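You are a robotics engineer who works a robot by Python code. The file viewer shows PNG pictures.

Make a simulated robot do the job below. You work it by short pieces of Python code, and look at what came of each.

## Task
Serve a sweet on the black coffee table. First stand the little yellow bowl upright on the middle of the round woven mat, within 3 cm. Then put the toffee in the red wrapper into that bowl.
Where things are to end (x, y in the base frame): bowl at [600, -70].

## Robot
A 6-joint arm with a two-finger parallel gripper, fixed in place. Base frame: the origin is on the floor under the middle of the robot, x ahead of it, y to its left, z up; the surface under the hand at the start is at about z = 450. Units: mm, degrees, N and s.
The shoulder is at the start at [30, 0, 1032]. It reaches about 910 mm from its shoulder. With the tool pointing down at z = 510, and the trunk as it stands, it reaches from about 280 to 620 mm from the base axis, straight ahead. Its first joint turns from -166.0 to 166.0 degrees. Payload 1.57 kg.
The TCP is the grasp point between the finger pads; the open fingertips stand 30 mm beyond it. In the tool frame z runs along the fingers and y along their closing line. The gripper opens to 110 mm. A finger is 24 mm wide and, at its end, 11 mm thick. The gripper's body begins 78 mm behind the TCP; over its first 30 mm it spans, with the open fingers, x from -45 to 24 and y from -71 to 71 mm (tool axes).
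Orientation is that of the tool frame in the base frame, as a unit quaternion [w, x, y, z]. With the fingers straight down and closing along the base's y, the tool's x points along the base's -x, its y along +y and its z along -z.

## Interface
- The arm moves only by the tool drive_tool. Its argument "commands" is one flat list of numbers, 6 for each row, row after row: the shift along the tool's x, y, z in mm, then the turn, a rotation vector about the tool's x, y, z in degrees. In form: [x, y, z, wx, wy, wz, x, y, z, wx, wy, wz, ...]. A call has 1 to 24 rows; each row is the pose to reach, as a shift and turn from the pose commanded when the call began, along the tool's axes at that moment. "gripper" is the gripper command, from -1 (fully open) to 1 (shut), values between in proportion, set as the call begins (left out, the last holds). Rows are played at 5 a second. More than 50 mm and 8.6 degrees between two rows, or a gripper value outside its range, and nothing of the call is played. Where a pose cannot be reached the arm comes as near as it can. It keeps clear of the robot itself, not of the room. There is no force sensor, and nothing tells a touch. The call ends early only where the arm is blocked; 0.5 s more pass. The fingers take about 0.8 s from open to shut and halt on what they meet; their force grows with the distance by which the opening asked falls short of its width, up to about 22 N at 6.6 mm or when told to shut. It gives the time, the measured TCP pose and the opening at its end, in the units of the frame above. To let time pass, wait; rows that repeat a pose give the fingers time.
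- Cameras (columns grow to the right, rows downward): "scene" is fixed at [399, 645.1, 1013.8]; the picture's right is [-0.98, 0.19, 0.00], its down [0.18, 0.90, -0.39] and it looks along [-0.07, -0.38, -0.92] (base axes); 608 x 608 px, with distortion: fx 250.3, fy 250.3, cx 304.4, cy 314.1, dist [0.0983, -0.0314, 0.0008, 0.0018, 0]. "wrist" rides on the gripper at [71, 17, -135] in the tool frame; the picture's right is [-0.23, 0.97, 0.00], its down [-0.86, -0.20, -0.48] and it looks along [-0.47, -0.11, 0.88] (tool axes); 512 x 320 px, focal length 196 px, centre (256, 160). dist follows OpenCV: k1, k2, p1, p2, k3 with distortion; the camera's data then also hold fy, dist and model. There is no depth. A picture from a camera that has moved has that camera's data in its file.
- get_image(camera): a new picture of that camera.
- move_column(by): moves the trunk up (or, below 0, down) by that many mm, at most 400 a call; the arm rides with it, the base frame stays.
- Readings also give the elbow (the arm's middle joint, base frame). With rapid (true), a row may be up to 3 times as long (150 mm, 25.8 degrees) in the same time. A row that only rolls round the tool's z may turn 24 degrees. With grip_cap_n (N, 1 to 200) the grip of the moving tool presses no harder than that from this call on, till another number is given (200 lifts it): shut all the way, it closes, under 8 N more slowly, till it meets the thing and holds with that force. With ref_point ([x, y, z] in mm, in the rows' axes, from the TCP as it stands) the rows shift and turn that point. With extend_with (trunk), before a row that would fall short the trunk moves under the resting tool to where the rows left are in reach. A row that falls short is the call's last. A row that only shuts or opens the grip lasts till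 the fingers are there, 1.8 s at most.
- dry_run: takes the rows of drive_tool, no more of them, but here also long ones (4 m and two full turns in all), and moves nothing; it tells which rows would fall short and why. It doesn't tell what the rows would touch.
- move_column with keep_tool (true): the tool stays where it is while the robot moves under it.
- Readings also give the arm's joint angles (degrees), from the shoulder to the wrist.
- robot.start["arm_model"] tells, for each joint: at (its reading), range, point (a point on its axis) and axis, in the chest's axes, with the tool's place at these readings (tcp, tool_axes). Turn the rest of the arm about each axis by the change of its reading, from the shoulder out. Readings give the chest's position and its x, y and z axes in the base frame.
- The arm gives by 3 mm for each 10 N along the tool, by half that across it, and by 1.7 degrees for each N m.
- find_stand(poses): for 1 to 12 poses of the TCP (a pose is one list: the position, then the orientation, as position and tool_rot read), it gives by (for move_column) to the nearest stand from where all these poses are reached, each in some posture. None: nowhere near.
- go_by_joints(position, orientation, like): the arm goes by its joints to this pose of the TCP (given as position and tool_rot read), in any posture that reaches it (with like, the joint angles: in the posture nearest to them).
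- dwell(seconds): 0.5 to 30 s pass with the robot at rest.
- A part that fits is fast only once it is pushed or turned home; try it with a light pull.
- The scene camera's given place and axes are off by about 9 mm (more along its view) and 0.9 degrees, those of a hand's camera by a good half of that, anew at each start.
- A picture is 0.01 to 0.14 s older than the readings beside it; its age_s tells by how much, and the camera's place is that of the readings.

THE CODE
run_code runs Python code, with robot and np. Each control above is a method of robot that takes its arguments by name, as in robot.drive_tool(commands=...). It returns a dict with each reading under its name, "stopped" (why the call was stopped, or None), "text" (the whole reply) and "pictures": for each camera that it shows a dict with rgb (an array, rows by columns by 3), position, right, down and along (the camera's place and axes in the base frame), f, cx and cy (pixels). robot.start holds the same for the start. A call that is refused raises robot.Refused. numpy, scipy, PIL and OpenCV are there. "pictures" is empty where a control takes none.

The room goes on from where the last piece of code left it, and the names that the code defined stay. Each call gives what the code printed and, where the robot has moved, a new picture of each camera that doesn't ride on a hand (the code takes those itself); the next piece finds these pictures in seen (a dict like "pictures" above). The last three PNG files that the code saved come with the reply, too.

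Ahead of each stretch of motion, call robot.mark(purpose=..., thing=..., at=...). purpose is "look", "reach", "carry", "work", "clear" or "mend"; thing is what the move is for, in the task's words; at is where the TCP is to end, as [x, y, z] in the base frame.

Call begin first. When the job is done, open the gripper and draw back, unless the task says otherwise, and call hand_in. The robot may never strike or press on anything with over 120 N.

Request:
begin()

```text
The code runs in /workdir/runs/start0.
time_s: 0.0
position: [215.8, 400.8, 725.0]
tool_rot: [0.0, 0.0, 1.0, 0.0]
grip_width: 110.0
joint angles: [-65.2, 46.8, 0.0, 108.4, -7.3, 28.8, 57.9]
elbow: [144.9, 246.0, 1241.8]
trunk travel left (down, up): [-25.0, 565.0]
chest position: [-0.3, 0.2, 1033.1]
chest axes: [[1.0, 0.0, 0.0], [0.0, 1.0, 0.0], [0.0, 0.0, 1.0]]
at 0 s; pictures: scene
```

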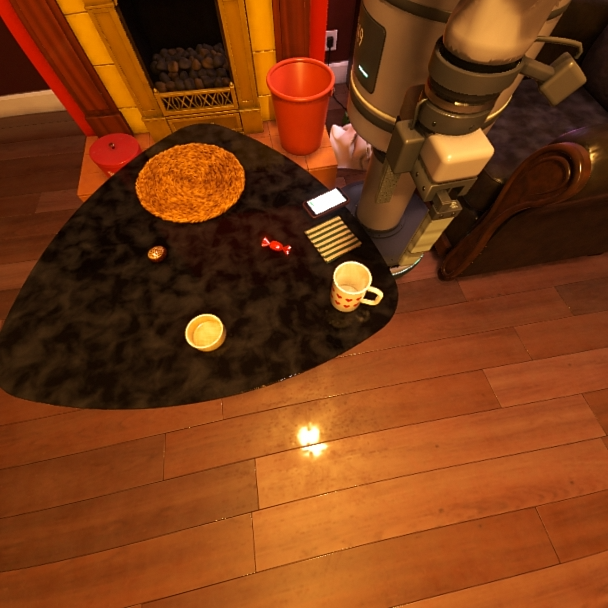

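```python
import cv2, numpy as np
from PIL import Image
print({k:v for k,v in robot.start.items() if k not in('pictures',)})
sc=robot.start['pictures']['scene']
print({k:v for k,v in sc.items() if k!='rgb'})
im=sc['rgb']
Image.fromarray(im[100:420,100:420]).resize((1280,1280),Image.BICUBIC).save('a.png')
w=robot.get_image(camera='wrist')
print(w.keys())
ww=w['pictures']['wrist']
print({k:v for k,v in ww.items() if k!='rgb'})
Image.fromarray(ww['rgb']).resize((1024,640),Image.BICUBIC).save('b.png')
```

```text
{'stopped': None, 'text': 'time_s: 0.0\nposition: [215.8, 400.8, 725.0]\ntool_rot: [0.0, 0.0, 1.0, 0.0]\ngrip_width: 110.0\njoint angles: [-65.2, 46.8, 0.0, 108.4, -7.3, 28.8, 57.9]\nelbow: [144.9, 246.0, 1241.8]\ntrunk travel left (down, up): [-25.0, 565.0]\nchest position: [-0.3, 0.2, 1033.1]\nchest axes: [[1.0, 0.0, 0.0], [0.0, 1.0, 0.0], [0.0, 0.0, 1.0]]', 'time_s': 0.0, 'position': [215.8, 400.8, 725.0], 'tool_rot': [0.0, 0.0, 1.0, 0.0], 'grip_width': 110.0, 'joint angles': [-65.2, 46.8, 0.0, 108.4, -7.3, 28.8, 57.9], 'elbow': [144.9, 246.0, 1241.8], 'trunk travel left (down, up)': [-25.0, 565.0], 'chest position': [-0.3, 0.2, 1033.1], 'chest axes': [[1.0, 0.0, 0.0], [0.0, 1.0, 0.0], [0.0, 0.0, 1.0]], 'arm_model': {'at': [-65.18, 46.76, 0.0, 108.36, -7.33, 28.81, 57.87], 'range': [[-164.0, 164.0], [-84.0, 118.0], [0.0, 0.0], [2.0, 147.0], [-164.0, 164.0], [-164.0, 164.0], [-172.0, 172.0]], 'point': [[30.0, 0.0, -161.9], [30.0, 0.0, 0.0], [61.5, 68.1, 70.5], [145.4, 249.6, 208.5], [177.2, 318.4, 131.9], [215.3, 400.7, -63.5], [215.3, 400.7, -133.5]], 'axis': [[0.0, 0.0, -1.0], [-0.9077, 0.4197, 0.0], [0.0, 0.0, 0.0], [-0.9077, 0.4197, 0.0], [0.1766, 0.3819, -0.9072], [-0.7333, 0.4606, -0.5002], [0.0001, 0.0, -1.0]], 'slides': [False, False, False, False, False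, False, False], 'tcp': [215.3, 400.7, -306.5], 'tool_axes': [[-1.0, -0.0001, -0.0001], [-0.0001, 1.0, 0.0], [0.0001, 0.0, -1.0]]}}
{'position': array([ 399. ,  645.1, 1013.8]), 'right': array([-0.9817,  0.1906,  0.    ]), 'down': array([ 0.1757,  0.9049, -0.3876]), 'along': array([-0.0739, -0.3804, -0.9218]), 'f': 250.3, 'cx': 304.4, 'cy': 314.1, 'fy': 250.3, 'dist': array([ 0.0983, -0.0314,  0.0008,  0.0018,  0.    ]), 'model': 'radial', 'age_s': 0.082}
dict_keys(['stopped', 'text', 'taken', 'pictures'])
{'position': array([143.1, 418.1, 860.3]), 'right': array([2.263e-01, 9.741e-01, 4.000e-04]), 'down': array([ 0.8549, -0.1988,  0.4793]), 'along': array([ 0.467 , -0.1081, -0.8777]), 'f': 195.5, 'cx': 256.0, 'cy': 160.0, 'age_s': 0.026}
at 0 s; pictures: a.png, b.png
```

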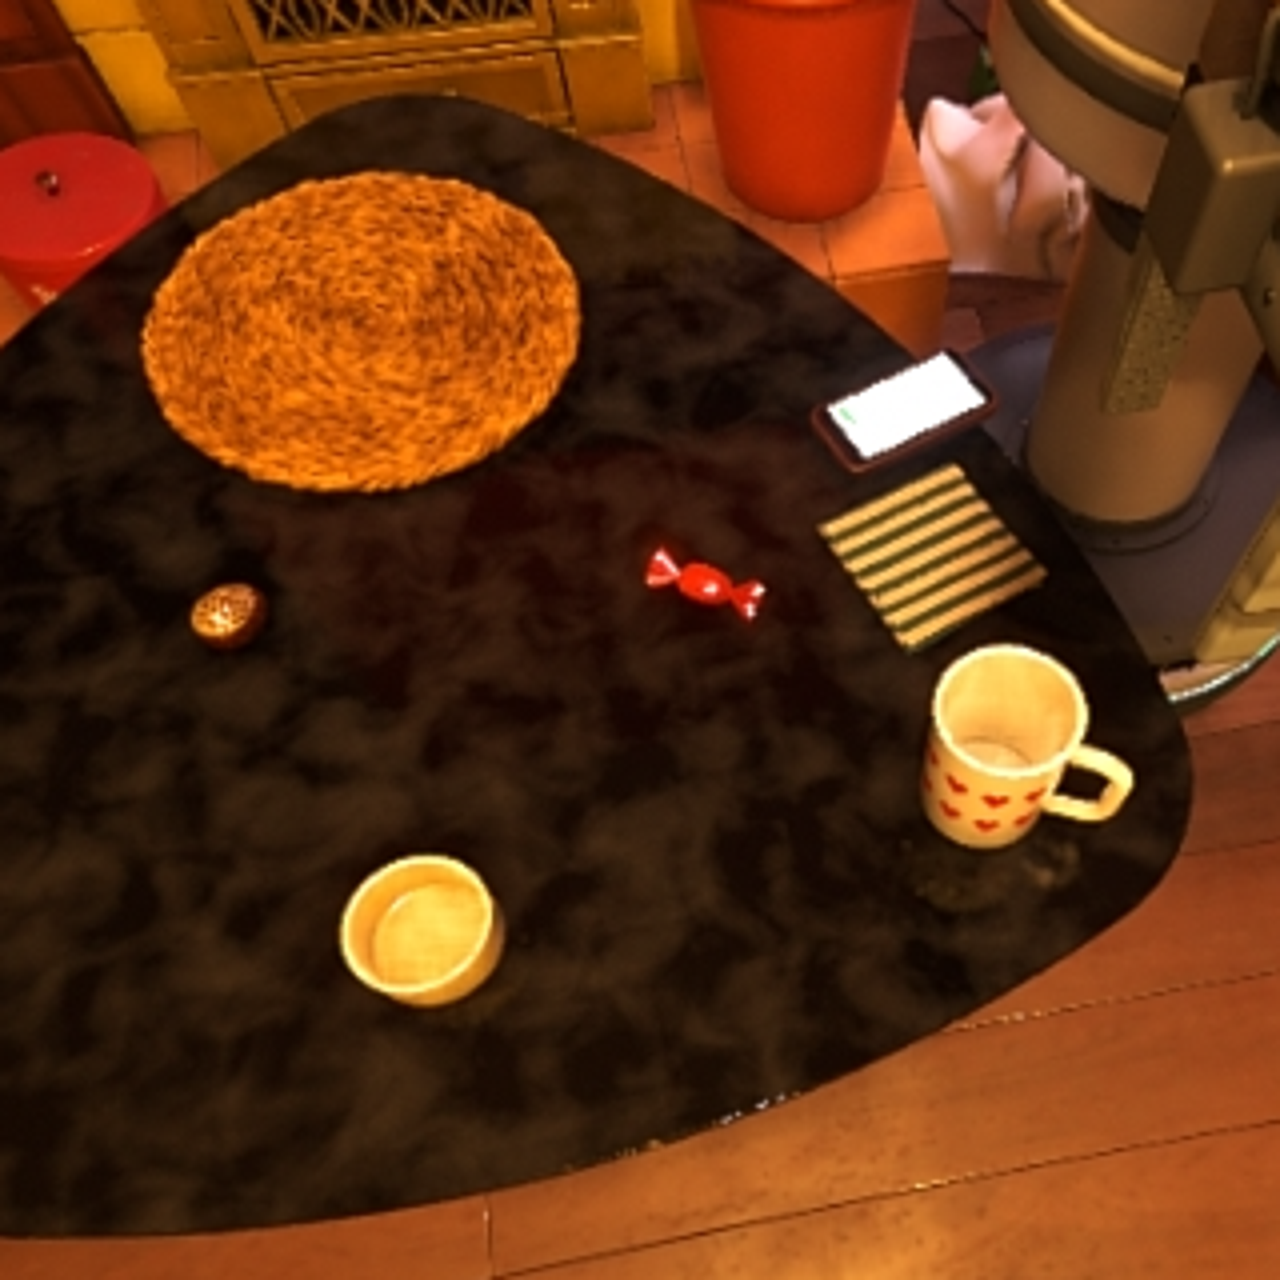

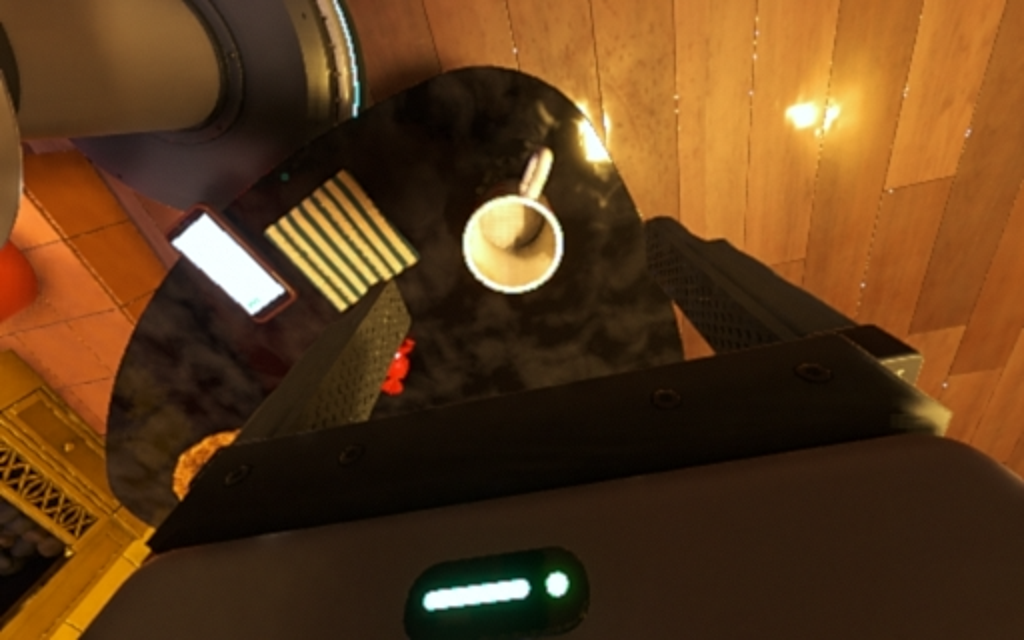

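```python
from scipy.spatial.transform import Rotation as Rot
from scipy.optimize import least_squares
def ray(c,u,v):
    if 'dist' in c:
        K=np.array([[c['f'],0,c['cx']],[0,c.get('fy',c['f']),c['cy']],[0,0,1]])
        x,y=cv2.undistortPointsIter(np.array([[[u,v]]],float),K,np.array(c['dist']),None,None,(3,100,1e-9))[0,0] if hasattr(cv2,'undistortPointsIter') else cv2.undistortPoints(np.array([[[u,v]]],float),K,np.array(c['dist']))[0,0]
    else:
        x,y=(u-c['cx'])/c['f'],(v-c['cy'])/c['f']
    d=c['right']*x+c['down']*y+c['along']
    return d/np.linalg.norm(d)
def onz(c,u,v,z):
    d=ray(c,u,v); return c['position']+d*(z-c['position'][2])/d[2]
def proj(c,P):
    P=np.atleast_2d(np.array(P,float))-c['position']
    x=P@c['right']/(P@c['along']); y=P@c['down']/(P@c['along'])
    if 'dist' in c:
        k1,k2,p1,p2,k3=c['dist']; r2=x*x+y*y; k=1+k1*r2+k2*r2*r2+k3*r2**3
        x,y=x*k+2*p1*x*y+p2*(r2+2*x*x), y*k+p1*(r2+2*y*y)+2*p2*x*y
    return np.stack([c['f']*x+c['cx'],c['f']*y+c['cy']],1)
def tri(obs):
    A=np.zeros((3,3));b=np.zeros(3)
    for c,u,v in obs:
        d=ray(c,u,v);M=np.eye(3)-np.outer(d,d);A+=M;b+=M@c['position']
    p=np.linalg.solve(A,b)
    return p,[np.linalg.norm(np.cross(p-c['position'],ray(c,u,v))) for c,u,v in obs]
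w0=ww
S=lambda x,y:(100+(x+.5)/4-.5,100+(y+.5)/4-.5)
W=lambda x,y:((x+.5)/2-.5,(y+.5)/2-.5)
for n,s,w_ in [('coaster1',(957,463),(265,231)),('coaster2',(1047,574),(344,170)),('c3',(909,649),(419,259)),('c4',(819,527),(341,311)),('mug rim',(1010,709),(513,244)),('toffee',(705,584),(399,366))]:
    print(n,tri([(sc,*S(*s)),(w0,*W(*w_))]))
for n,s,z in [('bowl rim',(418,923),490),('bowl rim',(418,923),480),('bowlbot',(430,935),455),('mat',(362,330),455),('toffee',(705,584),460),('t1',(650,566),460),('t2',(760,600),460),('choc',(228,615),465)]:
    print(n,onz(sc,*S(*s),z))
def crop(c,u,v,r,name,s=10):
    u=int(u);v=int(v)
    Image.fromarray(c['rgb']).crop((u-r,v-r,u+r,v+r)).resize((2*r*s,2*r*s),Image.BICUBIC).save(name)
crop(sc,205,332,32,'a.png',14)
crop(sc,276,246,32,'b.png',14)
```

```text
coaster1 (array([197.5419063 , 132.65605981, 450.08079706]), [np.float64(2.947649542371143), np.float64(2.94764954237119)])
coaster2 (array([160.62752749, 241.4386148 , 452.9586599 ]), [np.float64(3.85546034192303), np.float64(3.8554603419231053)])
c3 (array([265.02523902, 281.41552332, 451.89340318]), [np.float64(4.36580383383047), np.float64(4.365803833830526)])
c4 (array([305.12086997, 169.57634268, 450.09927092]), [np.float64(3.5637186110668626), np.float64(3.5637186110669)])
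mug rim (array([242.6478327 , 392.34290843, 548.61029581]), [np.float64(4.991462358593924), np.float64(4.991462358593858)])
toffee (array([390.31190624, 211.54672246, 460.02717962]), [np.float64(4.820915800451949), np.float64(4.820915800451959)])
bowl rim [579.17890607 424.95193537 490.        ]
bowl rim [582.61874773 420.74903226 480.        ]
bowlbot [584.81671723 418.99078411 455.        ]
mat [607.35642015 -68.88780136 455.        ]
toffee [391.93269953 205.74626953 460.        ]
t1 [426.20485275 184.35794507 460.        ]
t2 [357.8123971  225.40274678 460.        ]
choc [694.84138164 180.54468498 465.        ]
at 0 s; pictures: a.png, b.png
```

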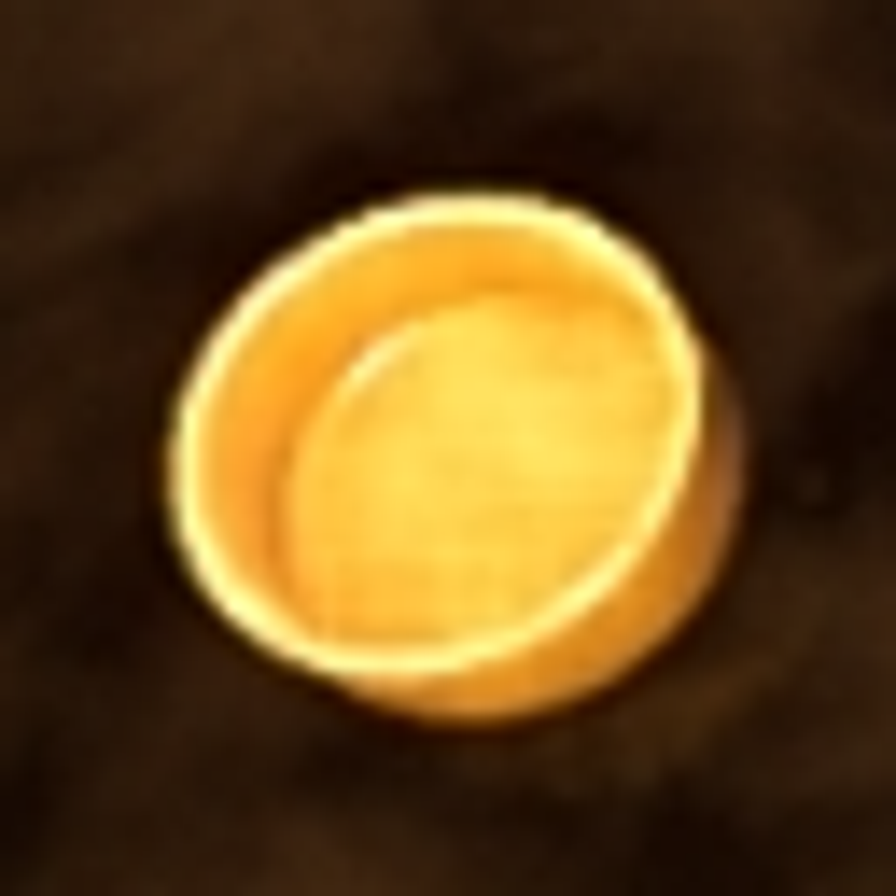

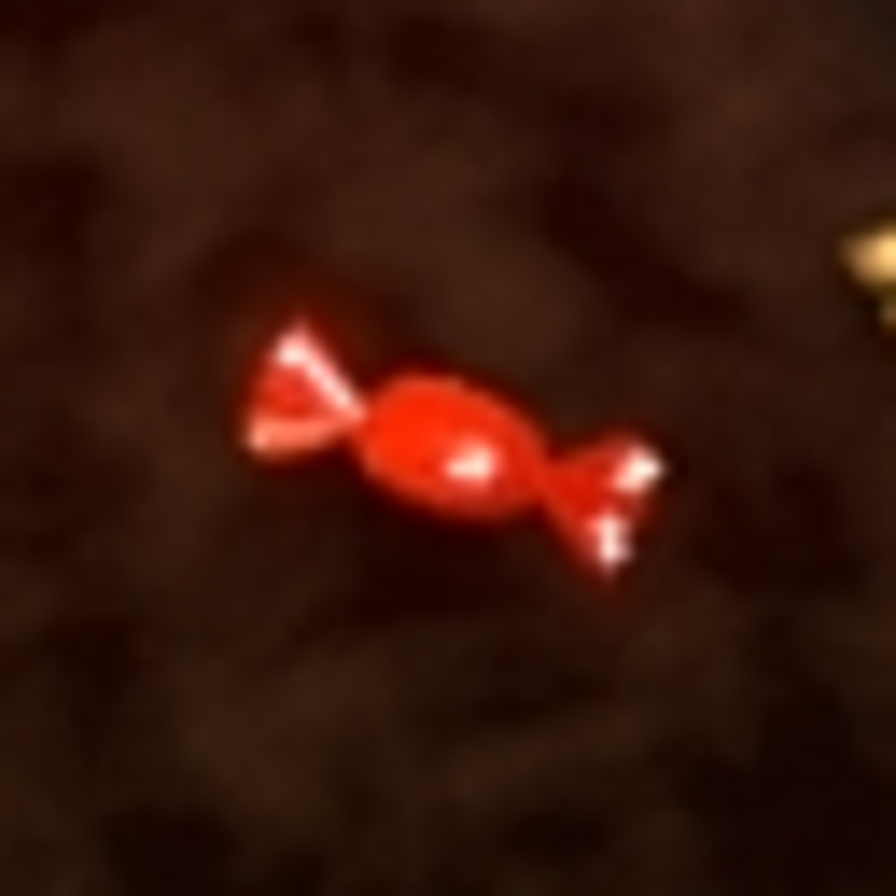

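```python
def fitc(P):
    P=np.array(P)[:,:2]
    r=least_squares(lambda p:np.linalg.norm(P-p[:2],axis=1)-p[2],[*P.mean(0),40])
    return r.x.round(1),np.abs(r.fun).max().round(1)
C=lambda x,y:(173+(x+.5)/14-.5,300+(y+.5)/14-.5)
rim=[(470,192),(350,220),(250,295),(185,390),(166,480),(190,575),(260,645),(390,682),(520,650),(630,570),(690,470),(705,380),(665,275),(580,210)]
base=[(345,692),(420,722),(500,726),(600,690),(690,610),(738,520),(745,440)]
for z in (475,485,490,495,500): print(z,fitc([onz(sc,*C(*p),z) for p in rim]))
for z in (450,455,460):print(z,fitc([onz(sc,*C(*p),z) for p in base]))
mat=[(375,172),(470,183),(550,233),(580,310),(550,400),(470,463),(370,491),(270,483),(185,435),(143,345),(175,260),(270,195)]
for z in (450,455): print(z,fitc([onz(sc,*S(*p),z) for p in mat]))
def Rq(q): return Rot.from_quat([q[1],q[2],q[3],q[0]])
def qR(R): x=R.as_quat(); return [x[3],x[0],x[1],x[2]]
R0=Rq([0,0,1,0])
def ori(yaw,tilt=0,tdir=0):
    # yaw about base z; tilt: fingers lean toward the direction tdir
    a=np.radians(tdir); ax=np.array([np.sin(a),-np.cos(a),0])
    return Rot.from_rotvec(ax*np.radians(tilt))*Rot.from_euler('z',yaw,degrees=True)*R0
print(ori(0,20,0).apply([0,0,1]))
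for p in ([580,425,490],[580,425,560],[600,-70,495],[600,-70,560],[390,208,478]):
  for t in (0,10,20):
    td=np.degrees(np.arctan2(p[1],p[0]))
    print(p,t,robot.find_stand(poses=[p+qR(ori(td,t,td))])['text'])
```

```text
475 (array([584.9, 418. ,  41.3]), np.float64(0.7))
485 (array([581.4, 422.2,  40.6]), np.float64(0.7))
490 (array([579.7, 424.3,  40.2]), np.float64(0.7))
495 (array([578. , 426.4,  39.8]), np.float64(0.7))
500 (array([576.3, 428.5,  39.4]), np.float64(0.7))
450 (array([583.5, 421.2,  39.3]), np.float64(0.5))
455 (array([581.9, 423.2,  38.9]), np.float64(0.5))
460 (array([580.2, 425.2,  38.6]), np.float64(0.5))
450 (array([604.8, -84.5, 160.9]), np.float64(2.9))
455 (array([603. , -78.1, 159.5]), np.float64(2.9))
[ 0.34202014  0.         -0.93969262]
[580, 425, 490] 0 by: None
[580, 425, 490] 10 by: None
[580, 425, 490] 20 by: None
[580, 425, 560] 0 by: None
[580, 425, 560] 10 by: None
[580, 425, 560] 20 by: None
[600, -70, 495] 0 by: None
[600, -70, 495] 10 by: 0.0
[600, -70, 495] 20 by: 0.0
[600, -70, 560] 0 by: 0.0
[600, -70, 560] 10 by: 0.0
[600, -70, 560] 20 by: 0.0
[390, 208, 478] 0 by: 0.0
[390, 208, 478] 10 by: 0.0
[390, 208, 478] 20 by: 0.0
at 0 s; pictures: scene
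```

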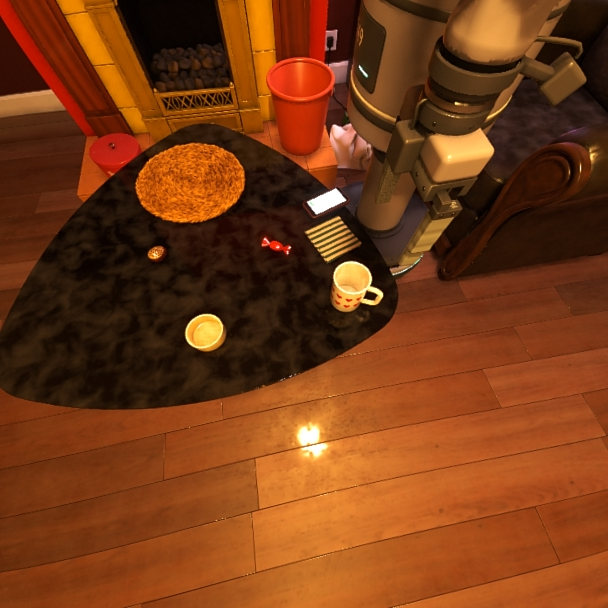

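```python
for p in ([581,422,480],[581,422,470],[581,422,540],[550,399,490],[550,399,560]):
  out=[]
  for t in (10,15,20,25,30,35,40,45,50,60,70):
    td=np.degrees(np.arctan2(p[1],p[0]-30))
    out.append((t,robot.find_stand(poses=[p+qR(ori(td,t,td))])['text']))
  print(p,out)
for p in ([600,-70,485],[600,-70,475]):
  out=[]
  for t in (0,5,10,15,20,25,30,35,40,45,50,60,70):
    td=np.degrees(np.arctan2(p[1],p[0]-30))
    out.append((t,robot.find_stand(poses=[p+qR(ori(td,t,td))])['text']))
  print(p,out)
```

```text
[581, 422, 480] [(10, 'by: None'), (15, 'by: None'), (20, 'by: None'), (25, 'by: None'), (30, 'by: None'), (35, 'by: None'), (40, 'by: None'), (45, 'by: None'), (50, 'by: None'), (60, 'by: None'), (70, 'by: None')]
[581, 422, 470] [(10, 'by: None'), (15, 'by: None'), (20, 'by: None'), (25, 'by: None'), (30, 'by: None'), (35, 'by: None'), (40, 'by: None'), (45, 'by: None'), (50, 'by: None'), (60, 'by: None'), (70, 'by: None')]
[581, 422, 540] [(10, 'by: None'), (15, 'by: None'), (20, 'by: None'), (25, 'by: None'), (30, 'by: None'), (35, 'by: 0.0'), (40, 'by: 0.0'), (45, 'by: 0.0'), (50, 'by: 0.0'), (60, 'by: 0.0'), (70, 'by: 0.0')]
[550, 399, 490] [(10, 'by: None'), (15, 'by: None'), (20, 'by: None'), (25, 'by: None'), (30, 'by: 0.0'), (35, 'by: 0.0'), (40, 'by: 0.0'), (45, 'by: 0.0'), (50, 'by: 0.0'), (60, 'by: 0.0'), (70, 'by: 0.0')]
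[550, 399, 560] [(10, 'by: None'), (15, 'by: None'), (20, 'by: 0.0'), (25, 'by: 0.0'), (30, 'by: 0.0'), (35, 'by: 0.0'), (40, 'by: 0.0'), (45, 'by: 0.0'), (50, 'by: 0.0'), (60, 'by: 0.0'), (70, 'by: 0.0')]
[600, -70, 485] [(0, 'by: None'), (5, 'by: None'), (10, 'by: 0.0'), (15, 'by: 0.0'), (20, 'by: 0.0'), (25, 'by: 0.0'), (30, 'by: 0.0'), (35, 'by: 0.0'), (40, 'by: 0.0'), (45, 'by: 0.0'), (50, 'by: 0.0'), (60, 'by: 0.0'), (70, 'by: 0.0')]
[600, -70, 475] [(0, 'by: None'), (5, 'by: None'), (10, 'by: 0.0'), (15, 'by: 0.0'), (20, 'by: 0.0'), (25, 'by: 0.0'), (30, 'by: 0.0'), (35, 'by: 0.0'), (40, 'by: 0.0'), (45, 'by: 0.0'), (50, 'by: 0.0'), (60, 'by: 0.0'), (70, 'by: 0.0')]
at 0 s; pictures: scene
```

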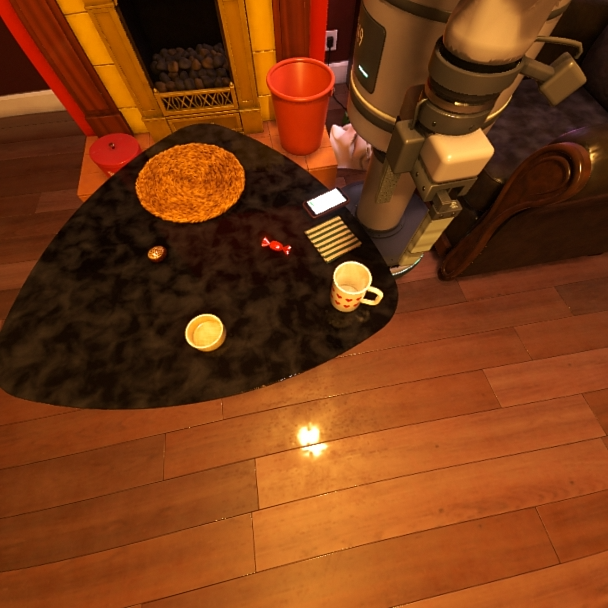

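```python
state={'p':np.array(robot.start['position']),'R':R0}
def rows_to(poses,p0=None,Rr=None):
    p0=state['p'] if p0 is None else p0; Rr=state['R'] if Rr is None else Rr
    out=[]
    for p,R in poses:
        out+=list(Rr.inv().apply(np.array(p,float)-p0))+list(np.degrees((Rr.inv()*R).as_rotvec()))
    return [float(round(x,3)) for x in out]
B=np.array([581.5,422,0]); td=np.degrees(np.arctan2(B[1],B[0]-30)); print(td)
for t in (35,40,45,50,55):
  for back in (10,15,20):
    R=ori(td,t,td); z=R.apply([0,0,1])
    g=np.array([B[0],B[1],474])-back*z
    r=robot.dry_run(commands=rows_to([(g-100*z,R),(g,R)]))
    print(t,back,g.round(1),r['text'].replace('\n',' | '))
am=robot.start['arm_model']
def fk(q,chest=np.array([-0.3,0.2,1033.1])):
    Rr=Rot.identity(); t=np.zeros(3); pts=[]
    for i in range(7):
        a=np.array(am['axis'][i]); p=np.array(am['point'][i])
        pts.append(Rr.apply(p)+t+chest)
        if np.linalg.norm(a)<.5: continue
        Ri=Rot.from_rotvec(a/np.linalg.norm(a)*np.radians(q[i]-am['at'][i]))
        t=t+Rr.apply(p-Ri.apply(p)); Rr=Rr*Ri
    return Rr.apply(am['tcp'])+t+chest, Rr*Rot.from_matrix(np.array(am['tool_axes']).T), pts
for e in (2,10,20,30,40,50,60):
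    q=list(am['at']);q[3]=e; pts=fk(q)[2]; print(e,np.linalg.norm(pts[5]-pts[1]))
```

```text
37.42270555311424
35 10 [576.9 418.5 482.2] would fall short: row 1, 2 (row 1: joint 4 at its end (1 is at the shoulder); short by 32.0 mm and 5.0 degrees; another posture of the arm reaches the last pose; with extend_with the robot looks for a place from which the rows are in reach)
35 15 [574.7 416.8 486.3] would fall short: row 1, 2 (row 1: joint 4 at its end (1 is at the shoulder); short by 42.0 mm and 7.0 degrees; another posture of the arm reaches the last pose; with extend_with the robot looks for a place from which the rows are in reach)
35 20 [572.4 415.  490.4] would fall short: row 1, 2 (row 1: joint 4 at its end (1 is at the shoulder); short by 36.0 mm and 6.0 degrees; another posture of the arm reaches the last pose; with extend_with the robot looks for a place from which the rows are in reach)
40 10 [576.4 418.1 481.7] would fall short: row 1, 2 (row 1: joint 4 at its end (1 is at the shoulder); short by 66.0 mm and 11.0 degrees; another posture of the arm reaches the last pose; with extend_with the robot looks for a place from which the rows are in reach)
40 15 [573.8 416.1 485.5] would fall short: row 1, 2 (row 1: joint 4 at its end (1 is at the shoulder); short by 73.0 mm and 12.0 degrees; another posture of the arm reaches the last pose; with extend_with the robot looks for a place from which the rows are in reach)
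40 20 [571.3 414.2 489.3] would fall short: row 1, 2 (row 1: joint 4 at its end (1 is at the shoulder); short by 74.0 mm and 12.0 degrees; another posture of the arm reaches the last pose; with extend_with the robot looks for a place from which the rows are in reach)
45 10 [575.9 417.7 481.1] would fall short: row 1, 2 (row 1: joint 4 at its end (1 is at the shoulder); short by 87.0 mm and 15.0 degrees; another posture of the arm reaches the last pose; with extend_with the robot looks for a place from which the rows are in reach)
45 15 [573.1 415.6 484.6] would fall short: row 1, 2 (row 1: joint 4, 6 at its end (1 is at the shoulder); short by 95.0 mm and 16.0 degrees; another posture of the arm reaches the last pose; with extend_with the robot looks for a place from which the rows are in reach)
45 20 [570.3 413.4 488.1] would fall short: row 1, 2 (row 1: joint 4, 6 at its end (1 is at the shoulder); short by 95.0 mm and 16.0 degrees; another posture of the arm reaches the last pose; with extend_with the robot looks for a place from which the rows are in reach)
50 10 [575.4 417.3 480.4] would fall short: row 1, 2 (row 1: joint 4, 6 at its end (1 is at the shoulder); short by 114.0 mm and 20.0 degrees; another posture of the arm reaches the last pose; with extend_with the robot looks for a place from which the rows are in reach)
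50 15 [572.4 415.  483.6] would fall short: row 1, 2 (row 1: joint 4, 6 at its end (1 is at the shoulder); short by 113.0 mm and 20.0 degrees; another posture of the arm reaches the last pose; with extend_with the robot looks for a place from which the rows are in reach)
50 20 [569.3 412.7 486.9] would fall short: row 1, 2 (row 1: joint 4, 6 at its end (1 is at the shoulder); short by 112.0 mm and 20.0 degrees; another posture of the arm reaches the last pose; with extend_with the robot looks for a place from which the rows are in reach)
55 10 [575.  417.  479.7] would fall short: row 1, 2 (row 1: joint 6 at its end (1 is at the shoulder); short by 143.0 mm and 27.0 degrees; another posture of the arm reaches the last pose; with extend_with the robot looks for a place from which the rows are in reach)
55 15 [571.7 414.5 482.6] would fall short: row 1, 2 (row 1: joint 6 at its end (1 is at the shoulder); short by 141.0 mm and 27.0 degrees; another posture of the arm reaches the last pose; with extend_with the robot looks for a place from which the rows are in reach)
55 20 [568.5 412.  485.5] would fall short: row 1, 2 (row 1: joint 6 at its end (1 is at the shoulder); short by 140.0 mm and 27.0 degrees; another posture of the arm reaches the last pose; with extend_with the robot looks for a place from which the rows are in reach)
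2 661.1334898792768
10 663.8212867524708
20 662.6401742559005
30 656.4238939109741
40 645.2199838113303
50 629.1141469340348
60 608.2296388318512
at 0 s; pictures: scene
```

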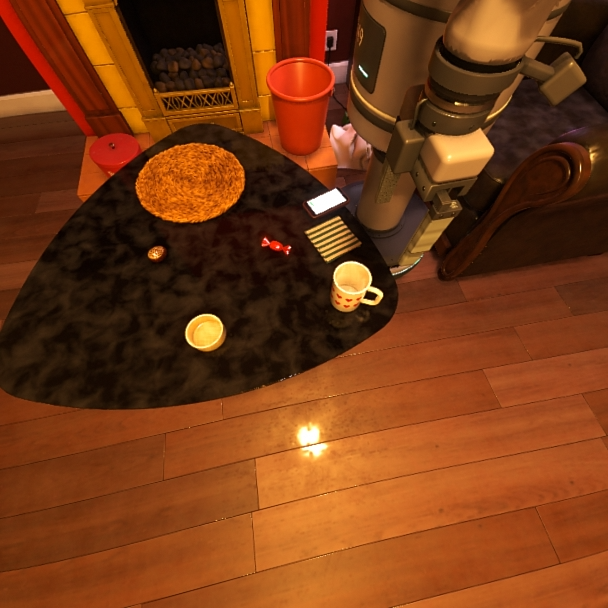

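```python
idx=[0,1,3,4,5,6]
def ik(p,R,q0):
    def f(x):
        q=np.zeros(7);q[idx]=x
        pp,RR,_=fk(q)
        return np.r_[pp-p,200*(RR*R.inv()).as_rotvec()]
    r=least_squares(f,np.array(q0,float)[idx]); q=np.zeros(7);q[idx]=r.x
    return q,np.abs(r.fun).max()
np.set_printoptions(suppress=True,precision=1,linewidth=160)
for t in (45,50):
    R=ori(td,t,td); z=R.apply([0,0,1]); g=np.array([B[0],B[1],477])-15*z
    q=[-37,80,0,60,5,-20,0]
    for p in (g-110*z,g-50*z,g,g+[0,0,50]):
        q,e=ik(p,R,q); print(t,p,q,round(e,2))
    a=np.degrees(np.arctan2(-70,570)); R2=ori(a,t,a); p=np.array([600,-70,483])-15*R2.apply([0,0,1])
    q,e=ik(p,R2,q); print(t,p,q,round(e,2))
t=48
Rb=ori(td,t,td); zb=Rb.apply([0,0,1]); g=np.array([B[0],B[1],477])-15*zb
pre=g-100*zb
qpre,e=ik(pre,Rb,[-37,80,0,60,5,-20,0]); print(pre,qpre,e)
q0=np.array(am['at'])
for s in np.linspace(0,1,9):
    p,R,pts=fk(q0+(qpre-q0)*s); print(p,'cam',p+R.apply([71,17,-135]),'tip',p+R.apply([0,0,30]))
```

```text
45 [511.3 368.3 565.4] [-37.4  82.2   0.   88.1  10.5 -41.   10.6] 0.0
45 [545.  394.1 523. ] [-37.4  92.2   0.   69.3   7.7 -30.7   7.9] 0.0
45 [573.1 415.6 487.6] [-37.4 103.4   0.   47.3   4.5 -18.2   4.7] 0.0
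45 [573.1 415.6 537.6] [-37.4  93.1   0.   61.    5.5 -22.1   5.6] 0.0
45 [589.5 -68.7 493.6] [  7.   92.7   0.   84.6  12.9 -49.3  12.9] 0.0
50 [505.5 363.8 557.3] [-37.4  85.2   0.   89.1  13.6 -51.7  13.6] 0.0
50 [542.  391.7 518.8] [-37.4  94.3   0.   70.3  10.3 -40.2  10.4] 0.0
50 [572.4 415.  486.6] [-37.4 104.9   0.   48.5   6.8 -27.1   6.9] 0.0
50 [572.4 415.  536.6] [-37.4  94.5   0.   62.5   7.9 -31.2   8. ] 0.0
50 [588.6 -68.6 492.6] [  7.   95.2   0.   84.4  15.5 -58.   15.5] 0.0
[513.6 370.1 554. ] [-37.4  85.4   0.   86.   11.9 -45.8  12. ] 1.1368683772161603e-12
[215.  400.9 726.6] cam [144.  417.9 861.6] tip [215.  400.9 696.6]
[254.2 417.3 698.3] cam [175.4 416.1 830. ] tip [255.7 420.  668.5]
[294.7 428.2 671.7] cam [207.5 410.3 796.7] tip [298.  433.5 642.4]
[335.7 433.3 647. ] cam [239.8 400.4 762.2] tip [341.1 440.9 618.5]
[376.3 432.4 624.3] cam [271.8 386.6 726.9] tip [384.  441.9 596.9]
[415.4 425.3 603.6] cam [303.  368.9 691.6] tip [425.5 436.4 577.6]
[452.  412.3 585. ] cam [332.8 347.4 656.8] tip [464.7 424.6 560.8]
[485.1 393.6 568.5] cam [360.7 322.3 623.2] tip [500.3 406.8 546.2]
[513.6 370.1 554. ] cam [385.9 293.7 591.5] tip [531.3 383.6 533.9]
at 0 s; pictures: none, as the robot has not moved
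```

```python
def upd(r):
    state['p']=np.array(r['position']); state['R']=Rq(r['tool_rot']); state['q']=r['joint angles']; print(r['text']); print('stopped',r['stopped'])
def wrist(name='w.png',s=2):
    c=robot.get_image(camera='wrist')['pictures']['wrist']
    Image.fromarray(c['rgb']).resize((512*s,320*s),Image.BICUBIC).save(name); return c
robot.mark(purpose='reach',thing='little yellow bowl',at=[float(x) for x in g])
r=robot.go_by_joints(position=[float(x) for x in pre],orientation=[float(x) for x in qR(Rb)],like=[float(x) for x in qpre])
upd(r)
w1=wrist('w.png',3)
```

```text
time_s: 1.9
position: [514.5, 370.1, 554.3]
tool_rot: [0.384, -0.294, 0.865, 0.131]
grip_width: 110.0
joint angles: [-37.3, 85.0, 0.0, 86.2, 11.3, -45.3, 12.0]
elbow: [303.9, 211.6, 1024.4]
trunk travel left (down, up): [-25.0, 565.0]
chest position: [-0.3, 0.2, 1033.1]
chest axes: [[1.0, -0.0001, 0.0001], [0.0001, 1.0, -0.0001], [-0.0001, 0.0001, 1.0]]
stopped None
at 2 s; pictures: scene, w.png
```

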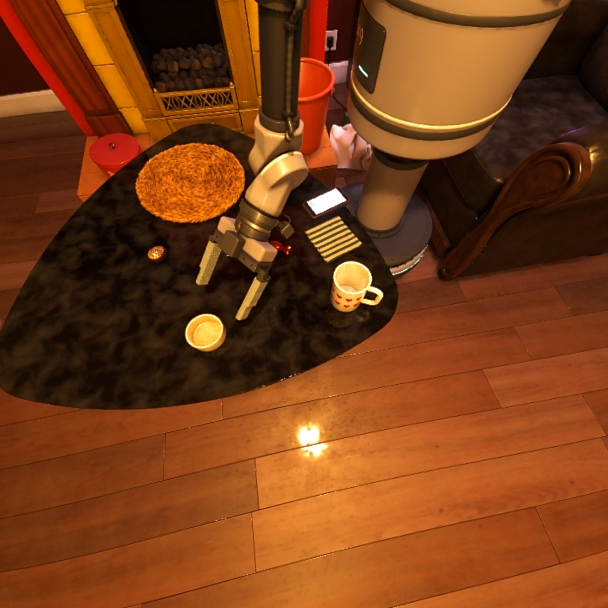

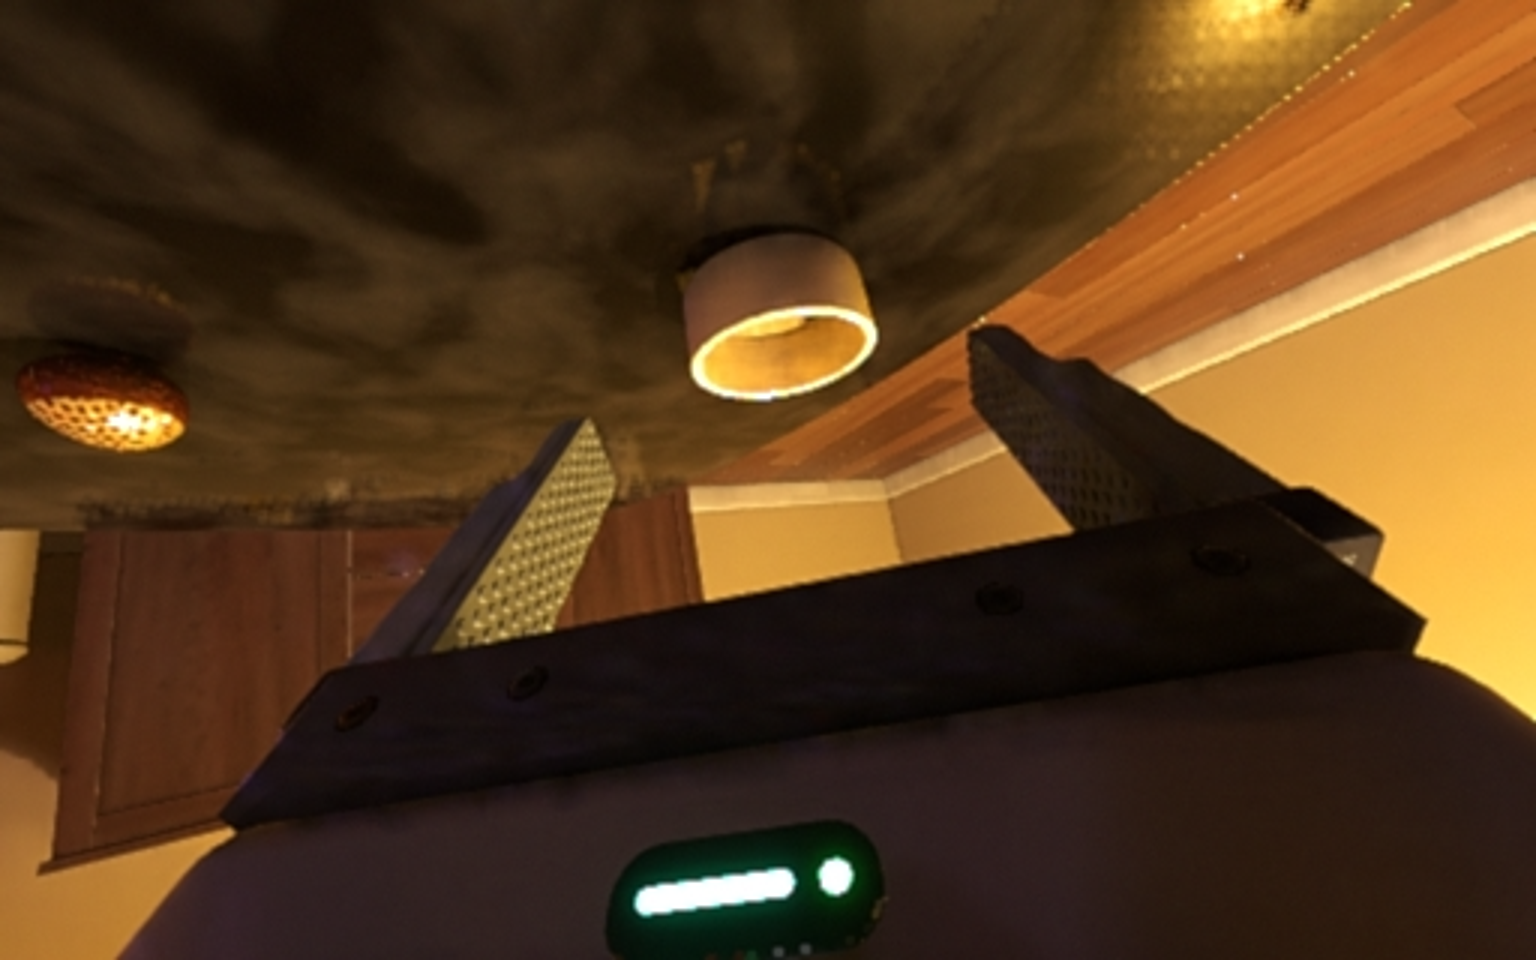

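```python
s1=seen['scene']
def overlay(c,box,s,name,pts=(),lines=()):
    x0,y0,x1,y1=box
    im=np.array(Image.fromarray(c['rgb']).crop(box).resize(((x1-x0)*s,(y1-y0)*s),Image.BICUBIC))
    T=lambda uv:np.round((uv-[x0,y0]+.5)*s-.5).astype(int)
    for P in pts:
        for uv in T(proj(c,P)): cv2.circle(im,tuple(map(int,uv)),3,(0,255,255),-1)
    for L in lines:
        cv2.polylines(im,[T(proj(c,L)).astype(np.int32)],False,(0,255,0),1)
    Image.fromarray(im).save(name)
def circ(x,y,z,r): 
    a=np.linspace(0,2*np.pi,60); return np.c_[x+r*np.cos(a),y+r*np.sin(a),z+0*a]
def tips(w,p=None,R=None):
    p=state['p'] if p is None else p; R=state['R'] if R is None else R
    return [p+R.apply([[-12,s*w/2,-30],[-12,s*w/2,30],[12,s*w/2,30],[12,s*w/2,-30]]) for s in(-1,1)]
L=tips(110)+[circ(581.4,422.2,485,40.6),circ(583.5,421.2,450,39.3)]
overlay(w1,(170,60,360,190),8,'a.png',lines=L)
overlay(s1,(175,235,290,360),10,'b.png',lines=L)
```

```text
at 2 s; pictures: a.png, b.png
```

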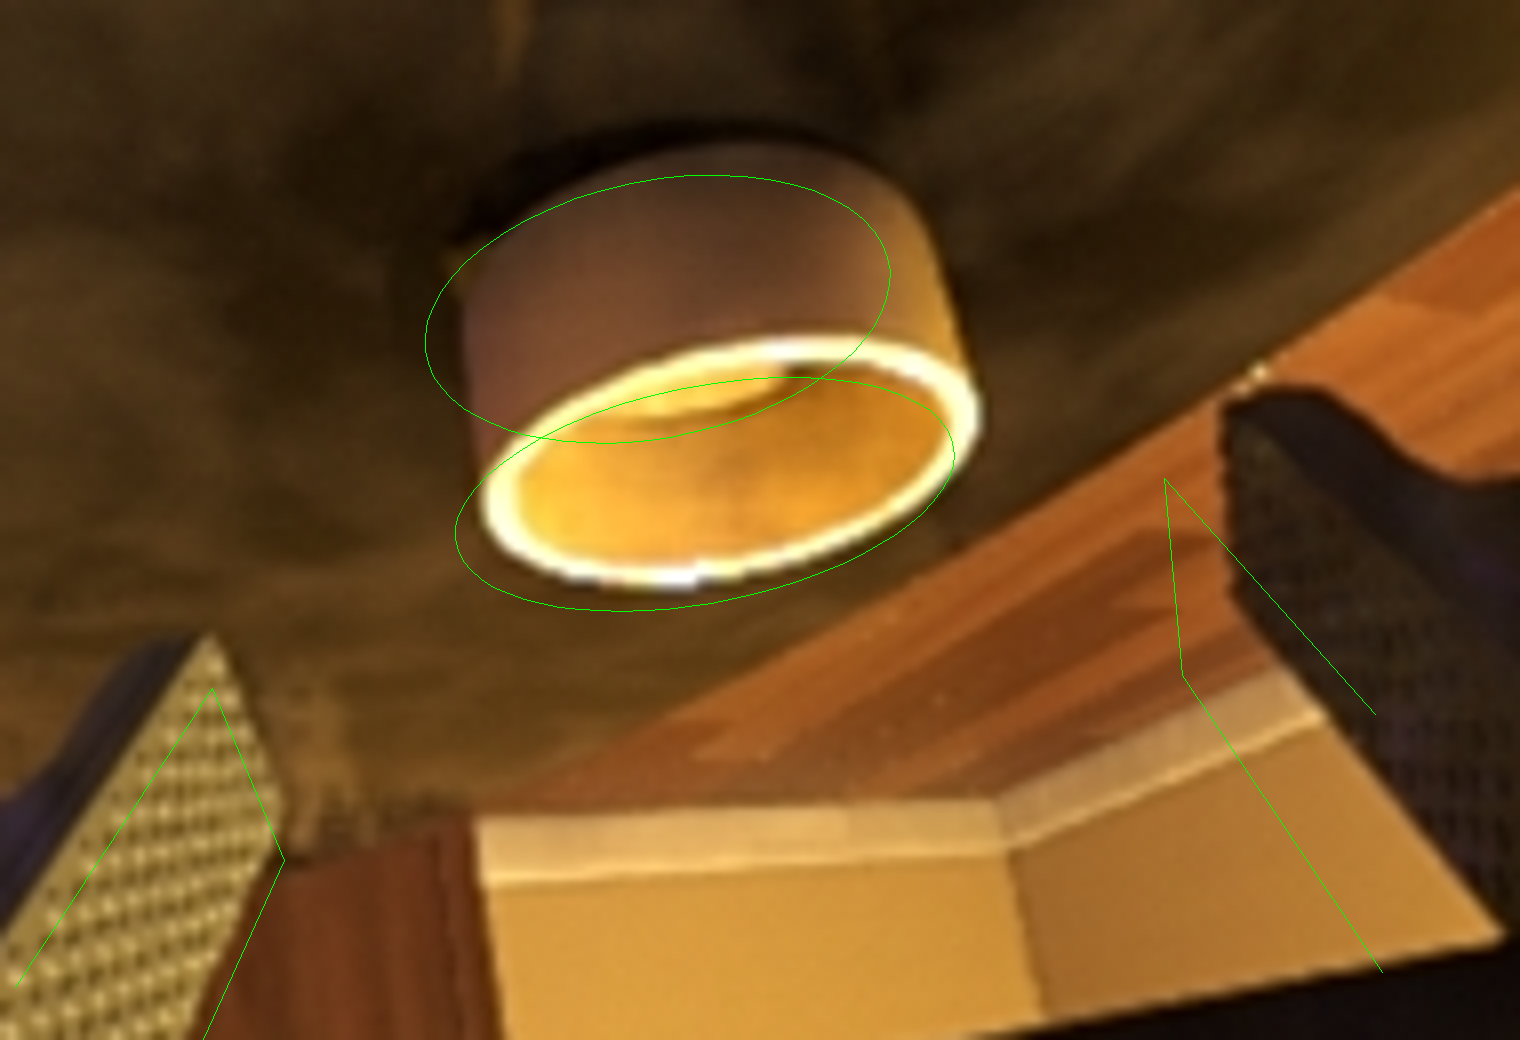

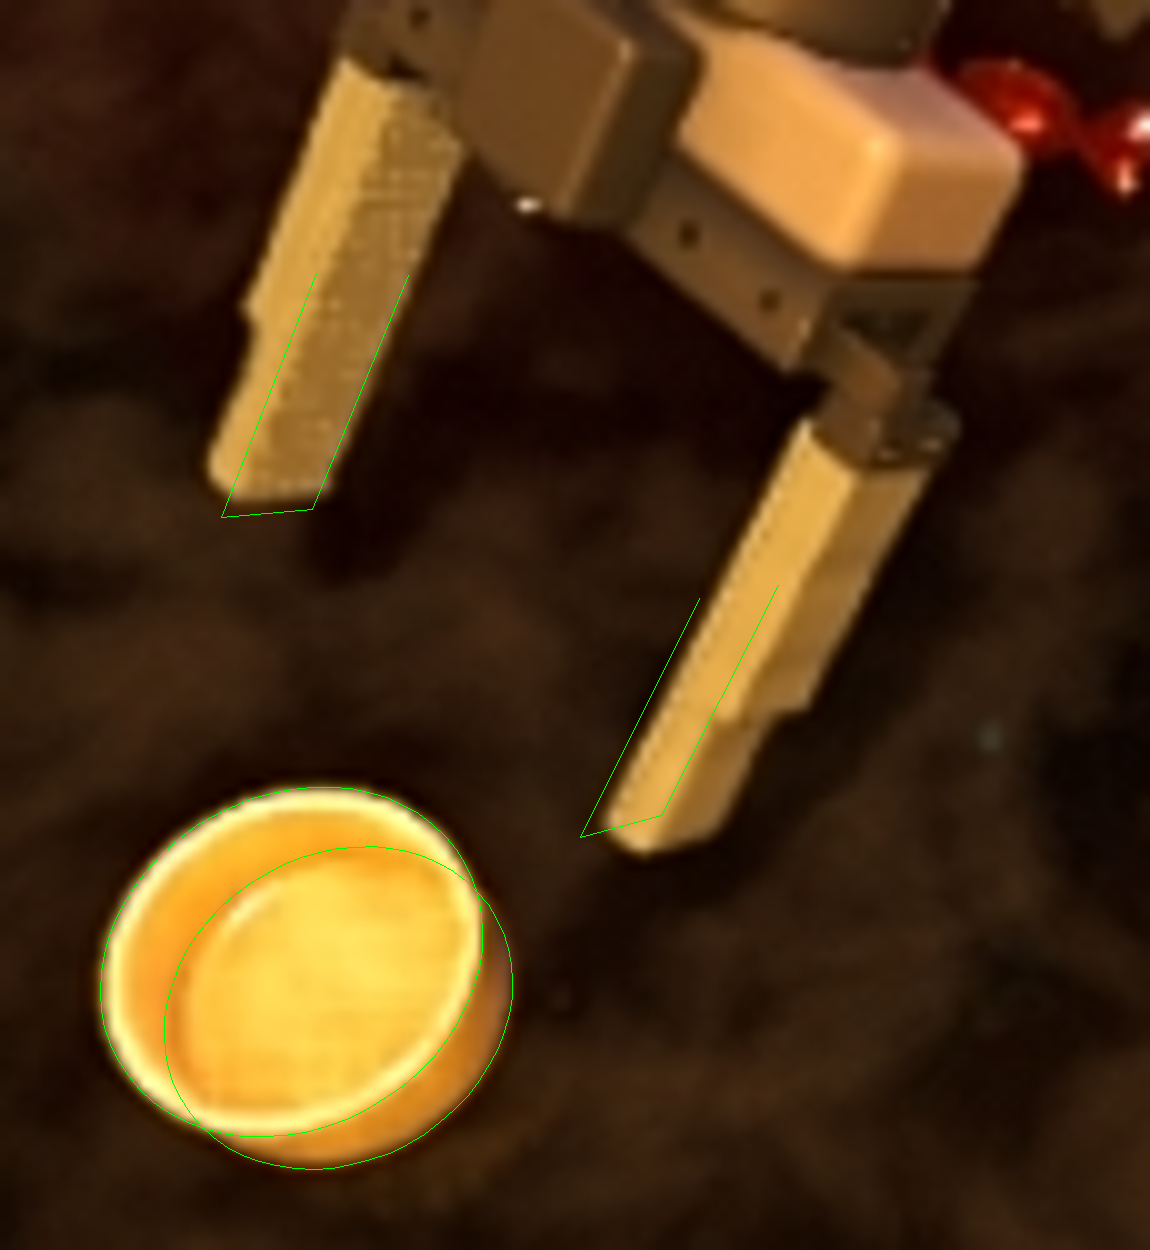

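```python
def corr(c,d):
    # d: shift (3) and turn (3, deg) in the camera's own axes
    M=np.array([c['right'],c['down'],c['along']]).T
    U,_,Vt=np.linalg.svd(M); M=U@Vt
    c2=dict(c); c2['position']=c['position']+M@d[:3]
    M2=M@Rot.from_rotvec(np.radians(d[3:6])).as_matrix()
    c2['right'],c2['down'],c2['along']=M2.T
    return c2
def U(box0,s): return lambda x,y:(box0[0]+(x+.5)/s-.5,box0[1]+(y+.5)/s-.5)
A=U((170,60),8); Bc=U((175,235),10)
p1,R1=state['p'].copy(),state['R']
T1=lambda v:p1+R1.apply(v)
known=[('w',w1,T1([12,-55,30]),A(211,635)),('w',w1,T1([-12,-55,30]),A(288,808)),('w',w1,T1([12,55,30]),A(1220,402)),('w',w1,T1([-12,55,30]),A(1232,598)),
 ('s',s1,T1([-12,-55,30]),Bc(237,500)),('s',s1,T1([12,-55,30]),Bc(328,490)),('s',s1,T1([-12,55,30]),Bc(605,828)),('s',s1,T1([-12,66,30]),Bc(645,857)),('s',s1,T1([12,66,30]),Bc(718,832))]
free=[[('s',sc,S(*s)),('w',w0,W(*w_))] for s,w_ in [((957,463),(265,231)),((1047,574),(344,170)),((909,649),(419,259)),((819,527),(341,311)),((1010,709),(513,244))]]
free.append([('s',sc,S(228,615)),('w',w1,((103+.5)/3-.5,(401+.5)/3-.5))])
rimw=[A(*p) for p in [(482,505),(510,447),(600,390),(700,353),(820,336),(920,350),(970,382),(982,420),(955,470),(880,528),(780,570),(670,589),(570,581),(505,550)]]
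basew=[A(*p) for p in [(470,270),(540,203),(640,160),(750,141),(850,158),(905,200)]]
rims=[C(*p) for p in rim]; bases=[C(*p) for p in base]; mats=[S(*p) for p in mat]
def cres(c,uvs,x,y,z,r):
    a=np.linspace(0,2*np.pi,721); P=proj(c,np.c_[x+r*np.cos(a),y+r*np.sin(a),z+0*a]); cen=P.mean(0)
    out=[]
    for uv in uvs:
        i=np.argmin(np.linalg.norm(P[:-1]-uv,axis=1)); t=P[i+1]-P[i-1 if i else -2]; n=np.array([t[1],-t[0]])/np.linalg.norm(t)
        out.append((uv-P[i])@n)
    return np.array(out)
def res(x):
    D={'s':x[:6],'w':x[6:12]}; bx,by,zt,zr,rr,rb,mr=x[12:19]
    o=[x[:3]/[5,5,8],x[3:6]/.55,x[6:9]/3,x[9:12]/.35]
    for k,c,P,uv in known: o.append((proj(corr(c,D[k]),P)[0]-uv)/.6)
    for i,f in enumerate(free):
        P=x[21+3*i:24+3*i]
        for k,c,uv in f: o.append((proj(corr(c,D[k]),P)[0]-uv)/(.7 if i<5 else 1.5))
        if i<4: o.append([(P[2]-zt-4)/2.5])
    cs=corr(sc,D['s']); cw=corr(w1,D['w'])
    o+= [cres(cs,rims,bx,by,zr,rr+.5)/.6,cres(cs,bases,bx,by,zt+1.5,rb)/.8,cres(cw,rimw,bx,by,zr,rr)/.6,cres(cw,basew,bx,by,zt+1.5,rb)/.8,cres(cs,mats,x[19],x[20],zt+4,mr)/1.]
    o.append([(zt-450)/5,(x[19]-600)/5,(x[20]+70)/5])
    return np.concatenate(o)
x0=np.r_[np.zeros(12),581,422,450,485,40,39,160,600,-70,np.concatenate([tri([(c,*uv) for k,c,uv in f])[0] for f in free])]
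sol=least_squares(res,x0,diff_step=None,x_scale=1.0); x=sol.x
print('scene',x[:6],'wrist',x[6:12]); print('bowl',x[12:19],'mat',x[19:21]); print(x[21:].reshape(-1,3)); print(sol.cost,np.abs(sol.fun).max())
print('sd',np.sqrt(np.diag(np.linalg.inv(sol.jac.T@sol.jac)))[:21])
DS,DW=x[:6].copy(),x[6:12].copy()
cs=corr(sc,DS)
T=U((244,214),14)
for n,p in [('L top',(297,325)),('L bot',(245,445)),('R top',(663,465)),('R bot',(612,570)),('neckL',(360,422)),('neckR',(548,478)),('bodytop',(470,385)),('bodybot',(435,508)),('c',(452,447))]:
    print(n,onz(cs,*T(*p),x[14]+10))
```

```text
scene [-5.7  0.1 -3.5 -0.4  0.3  0.2] wrist [-2.8  5.7  8.6 -0.2 -0.   0.4]
bowl [585.4 425.8 451.8 486.4  40.3  38.4 157.6] mat [603.1 -70.3]
[[202.8 139.2 455.8]
 [166.8 244.5 456.2]
 [269.7 283.  454.9]
 [308.5 173.8 454.8]
 [247.9 391.3 547.5]
 [697.  184.8 465.4]]
22.422287427884093 2.875298000859375
sd [2.7 2.7 2.8 0.3 0.3 0.2 0.9 0.8 0.7 0.3 0.3 0.2 0.8 0.6 1.2 0.7 0.3 0.8 1.4 2.3 3.1]
L top [420.  177.2 461.8]
L bot [433.7 203.1 461.8]
R top [356.  222.6 461.8]
R bot [369.7 244.2 461.8]
neckL [411.4 201.9 461.8]
neckR [378.1 221.4 461.8]
bodytop [389.3 197.3 461.8]
bodybot [400.3 224.1 461.8]
c [394.9 210.9 461.8]
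at 2 s; pictures: none, as the robot has not moved
```

```python
Bw=np.array([585.4,425.8,479.0])
g=Bw-14*zb
def interp(p0,Ra,p1,Rb_,n,ease=True):
    out=[]; rv=(Rb_*Ra.inv()).as_rotvec()
    for i in range(1,n+1):
        s=i/n
        if ease: s=0.5*s+0.5*(3*s*s-2*s**3) 
        out.append((p0+(np.array(p1)-p0)*s,Rot.from_rotvec(rv*s)*Ra))
    return out
state['p']=p1.copy(); state['R']=R1
path=interp(state['p'],state['R'],g,Rb,5)
print(g,[ (g+Rb.apply([12,0,30])) ], ik(g,Rb,state['q']))
print(robot.dry_run(commands=rows_to(path))['text'])
```

```text
[577.1 419.5 488.4] [array([588.5, 428.1, 459.4])] (array([-37.5, 104.9,   0. ,  45.8,   5.5, -21.7,   5.4]), np.float64(6.707523425575346e-12))
every row is in reach
at 2 s; pictures: scene
```

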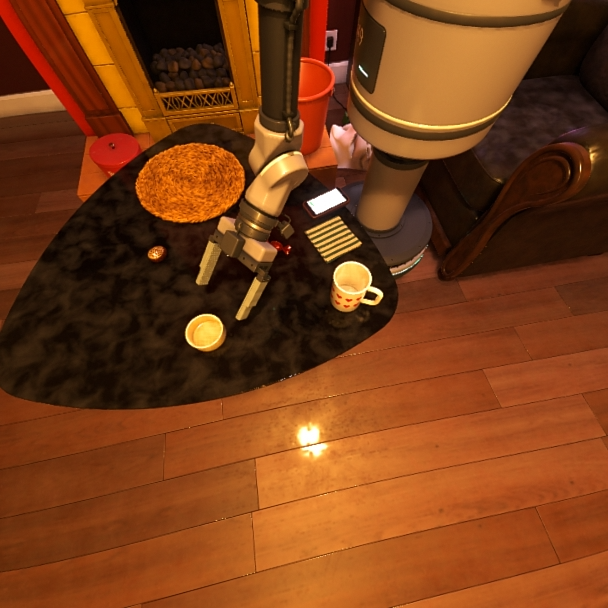

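```python
cmd={'p':pre.copy(),'R':Rb}
def drive(path,**k):
    r=robot.drive_tool(commands=rows_to(path,cmd['p'],cmd['R']),**k)
    cmd['p'],cmd['R']=np.array(path[-1][0],float),path[-1][1]
    upd(r); print('err',state['p']-cmd['p'],np.degrees((state['R']*cmd['R'].inv()).as_rotvec()))
    return r
r=drive(interp(pre,Rb,g,Rb,5))
w2=wrist('w.png',2)
overlay(corr(w2,DW),(130,60,400,260),5,'a.png',lines=tips(110)+[circ(585.4,425.8,486.4,40.3),circ(585.4,425.8,453,38.4)])
```

```text
time_s: 3.2
position: [577.4, 418.1, 494.9]
tool_rot: [0.386, -0.295, 0.865, 0.125]
grip_width: 109.7
joint angles: [-37.5, 103.2, 0.0, 48.5, 7.4, -22.7, 3.8]
elbow: [288.4, 200.6, 919.2]
joints allow a turn about the tool's z of: [160.0, -180.0]
trunk travel left (down, up): [-25.0, 565.0]
chest position: [-0.4, -0.2, 1032.1]
chest axes: [[1.0, 0.0, 0.0009], [0.0, 1.0, 0.0004], [-0.0009, -0.0004, 1.0]]
stopped None
err [ 0.3 -1.4  6.5] [-0.6 -0.3 -0.1]
at 3 s; pictures: scene, w.png, a.png
```

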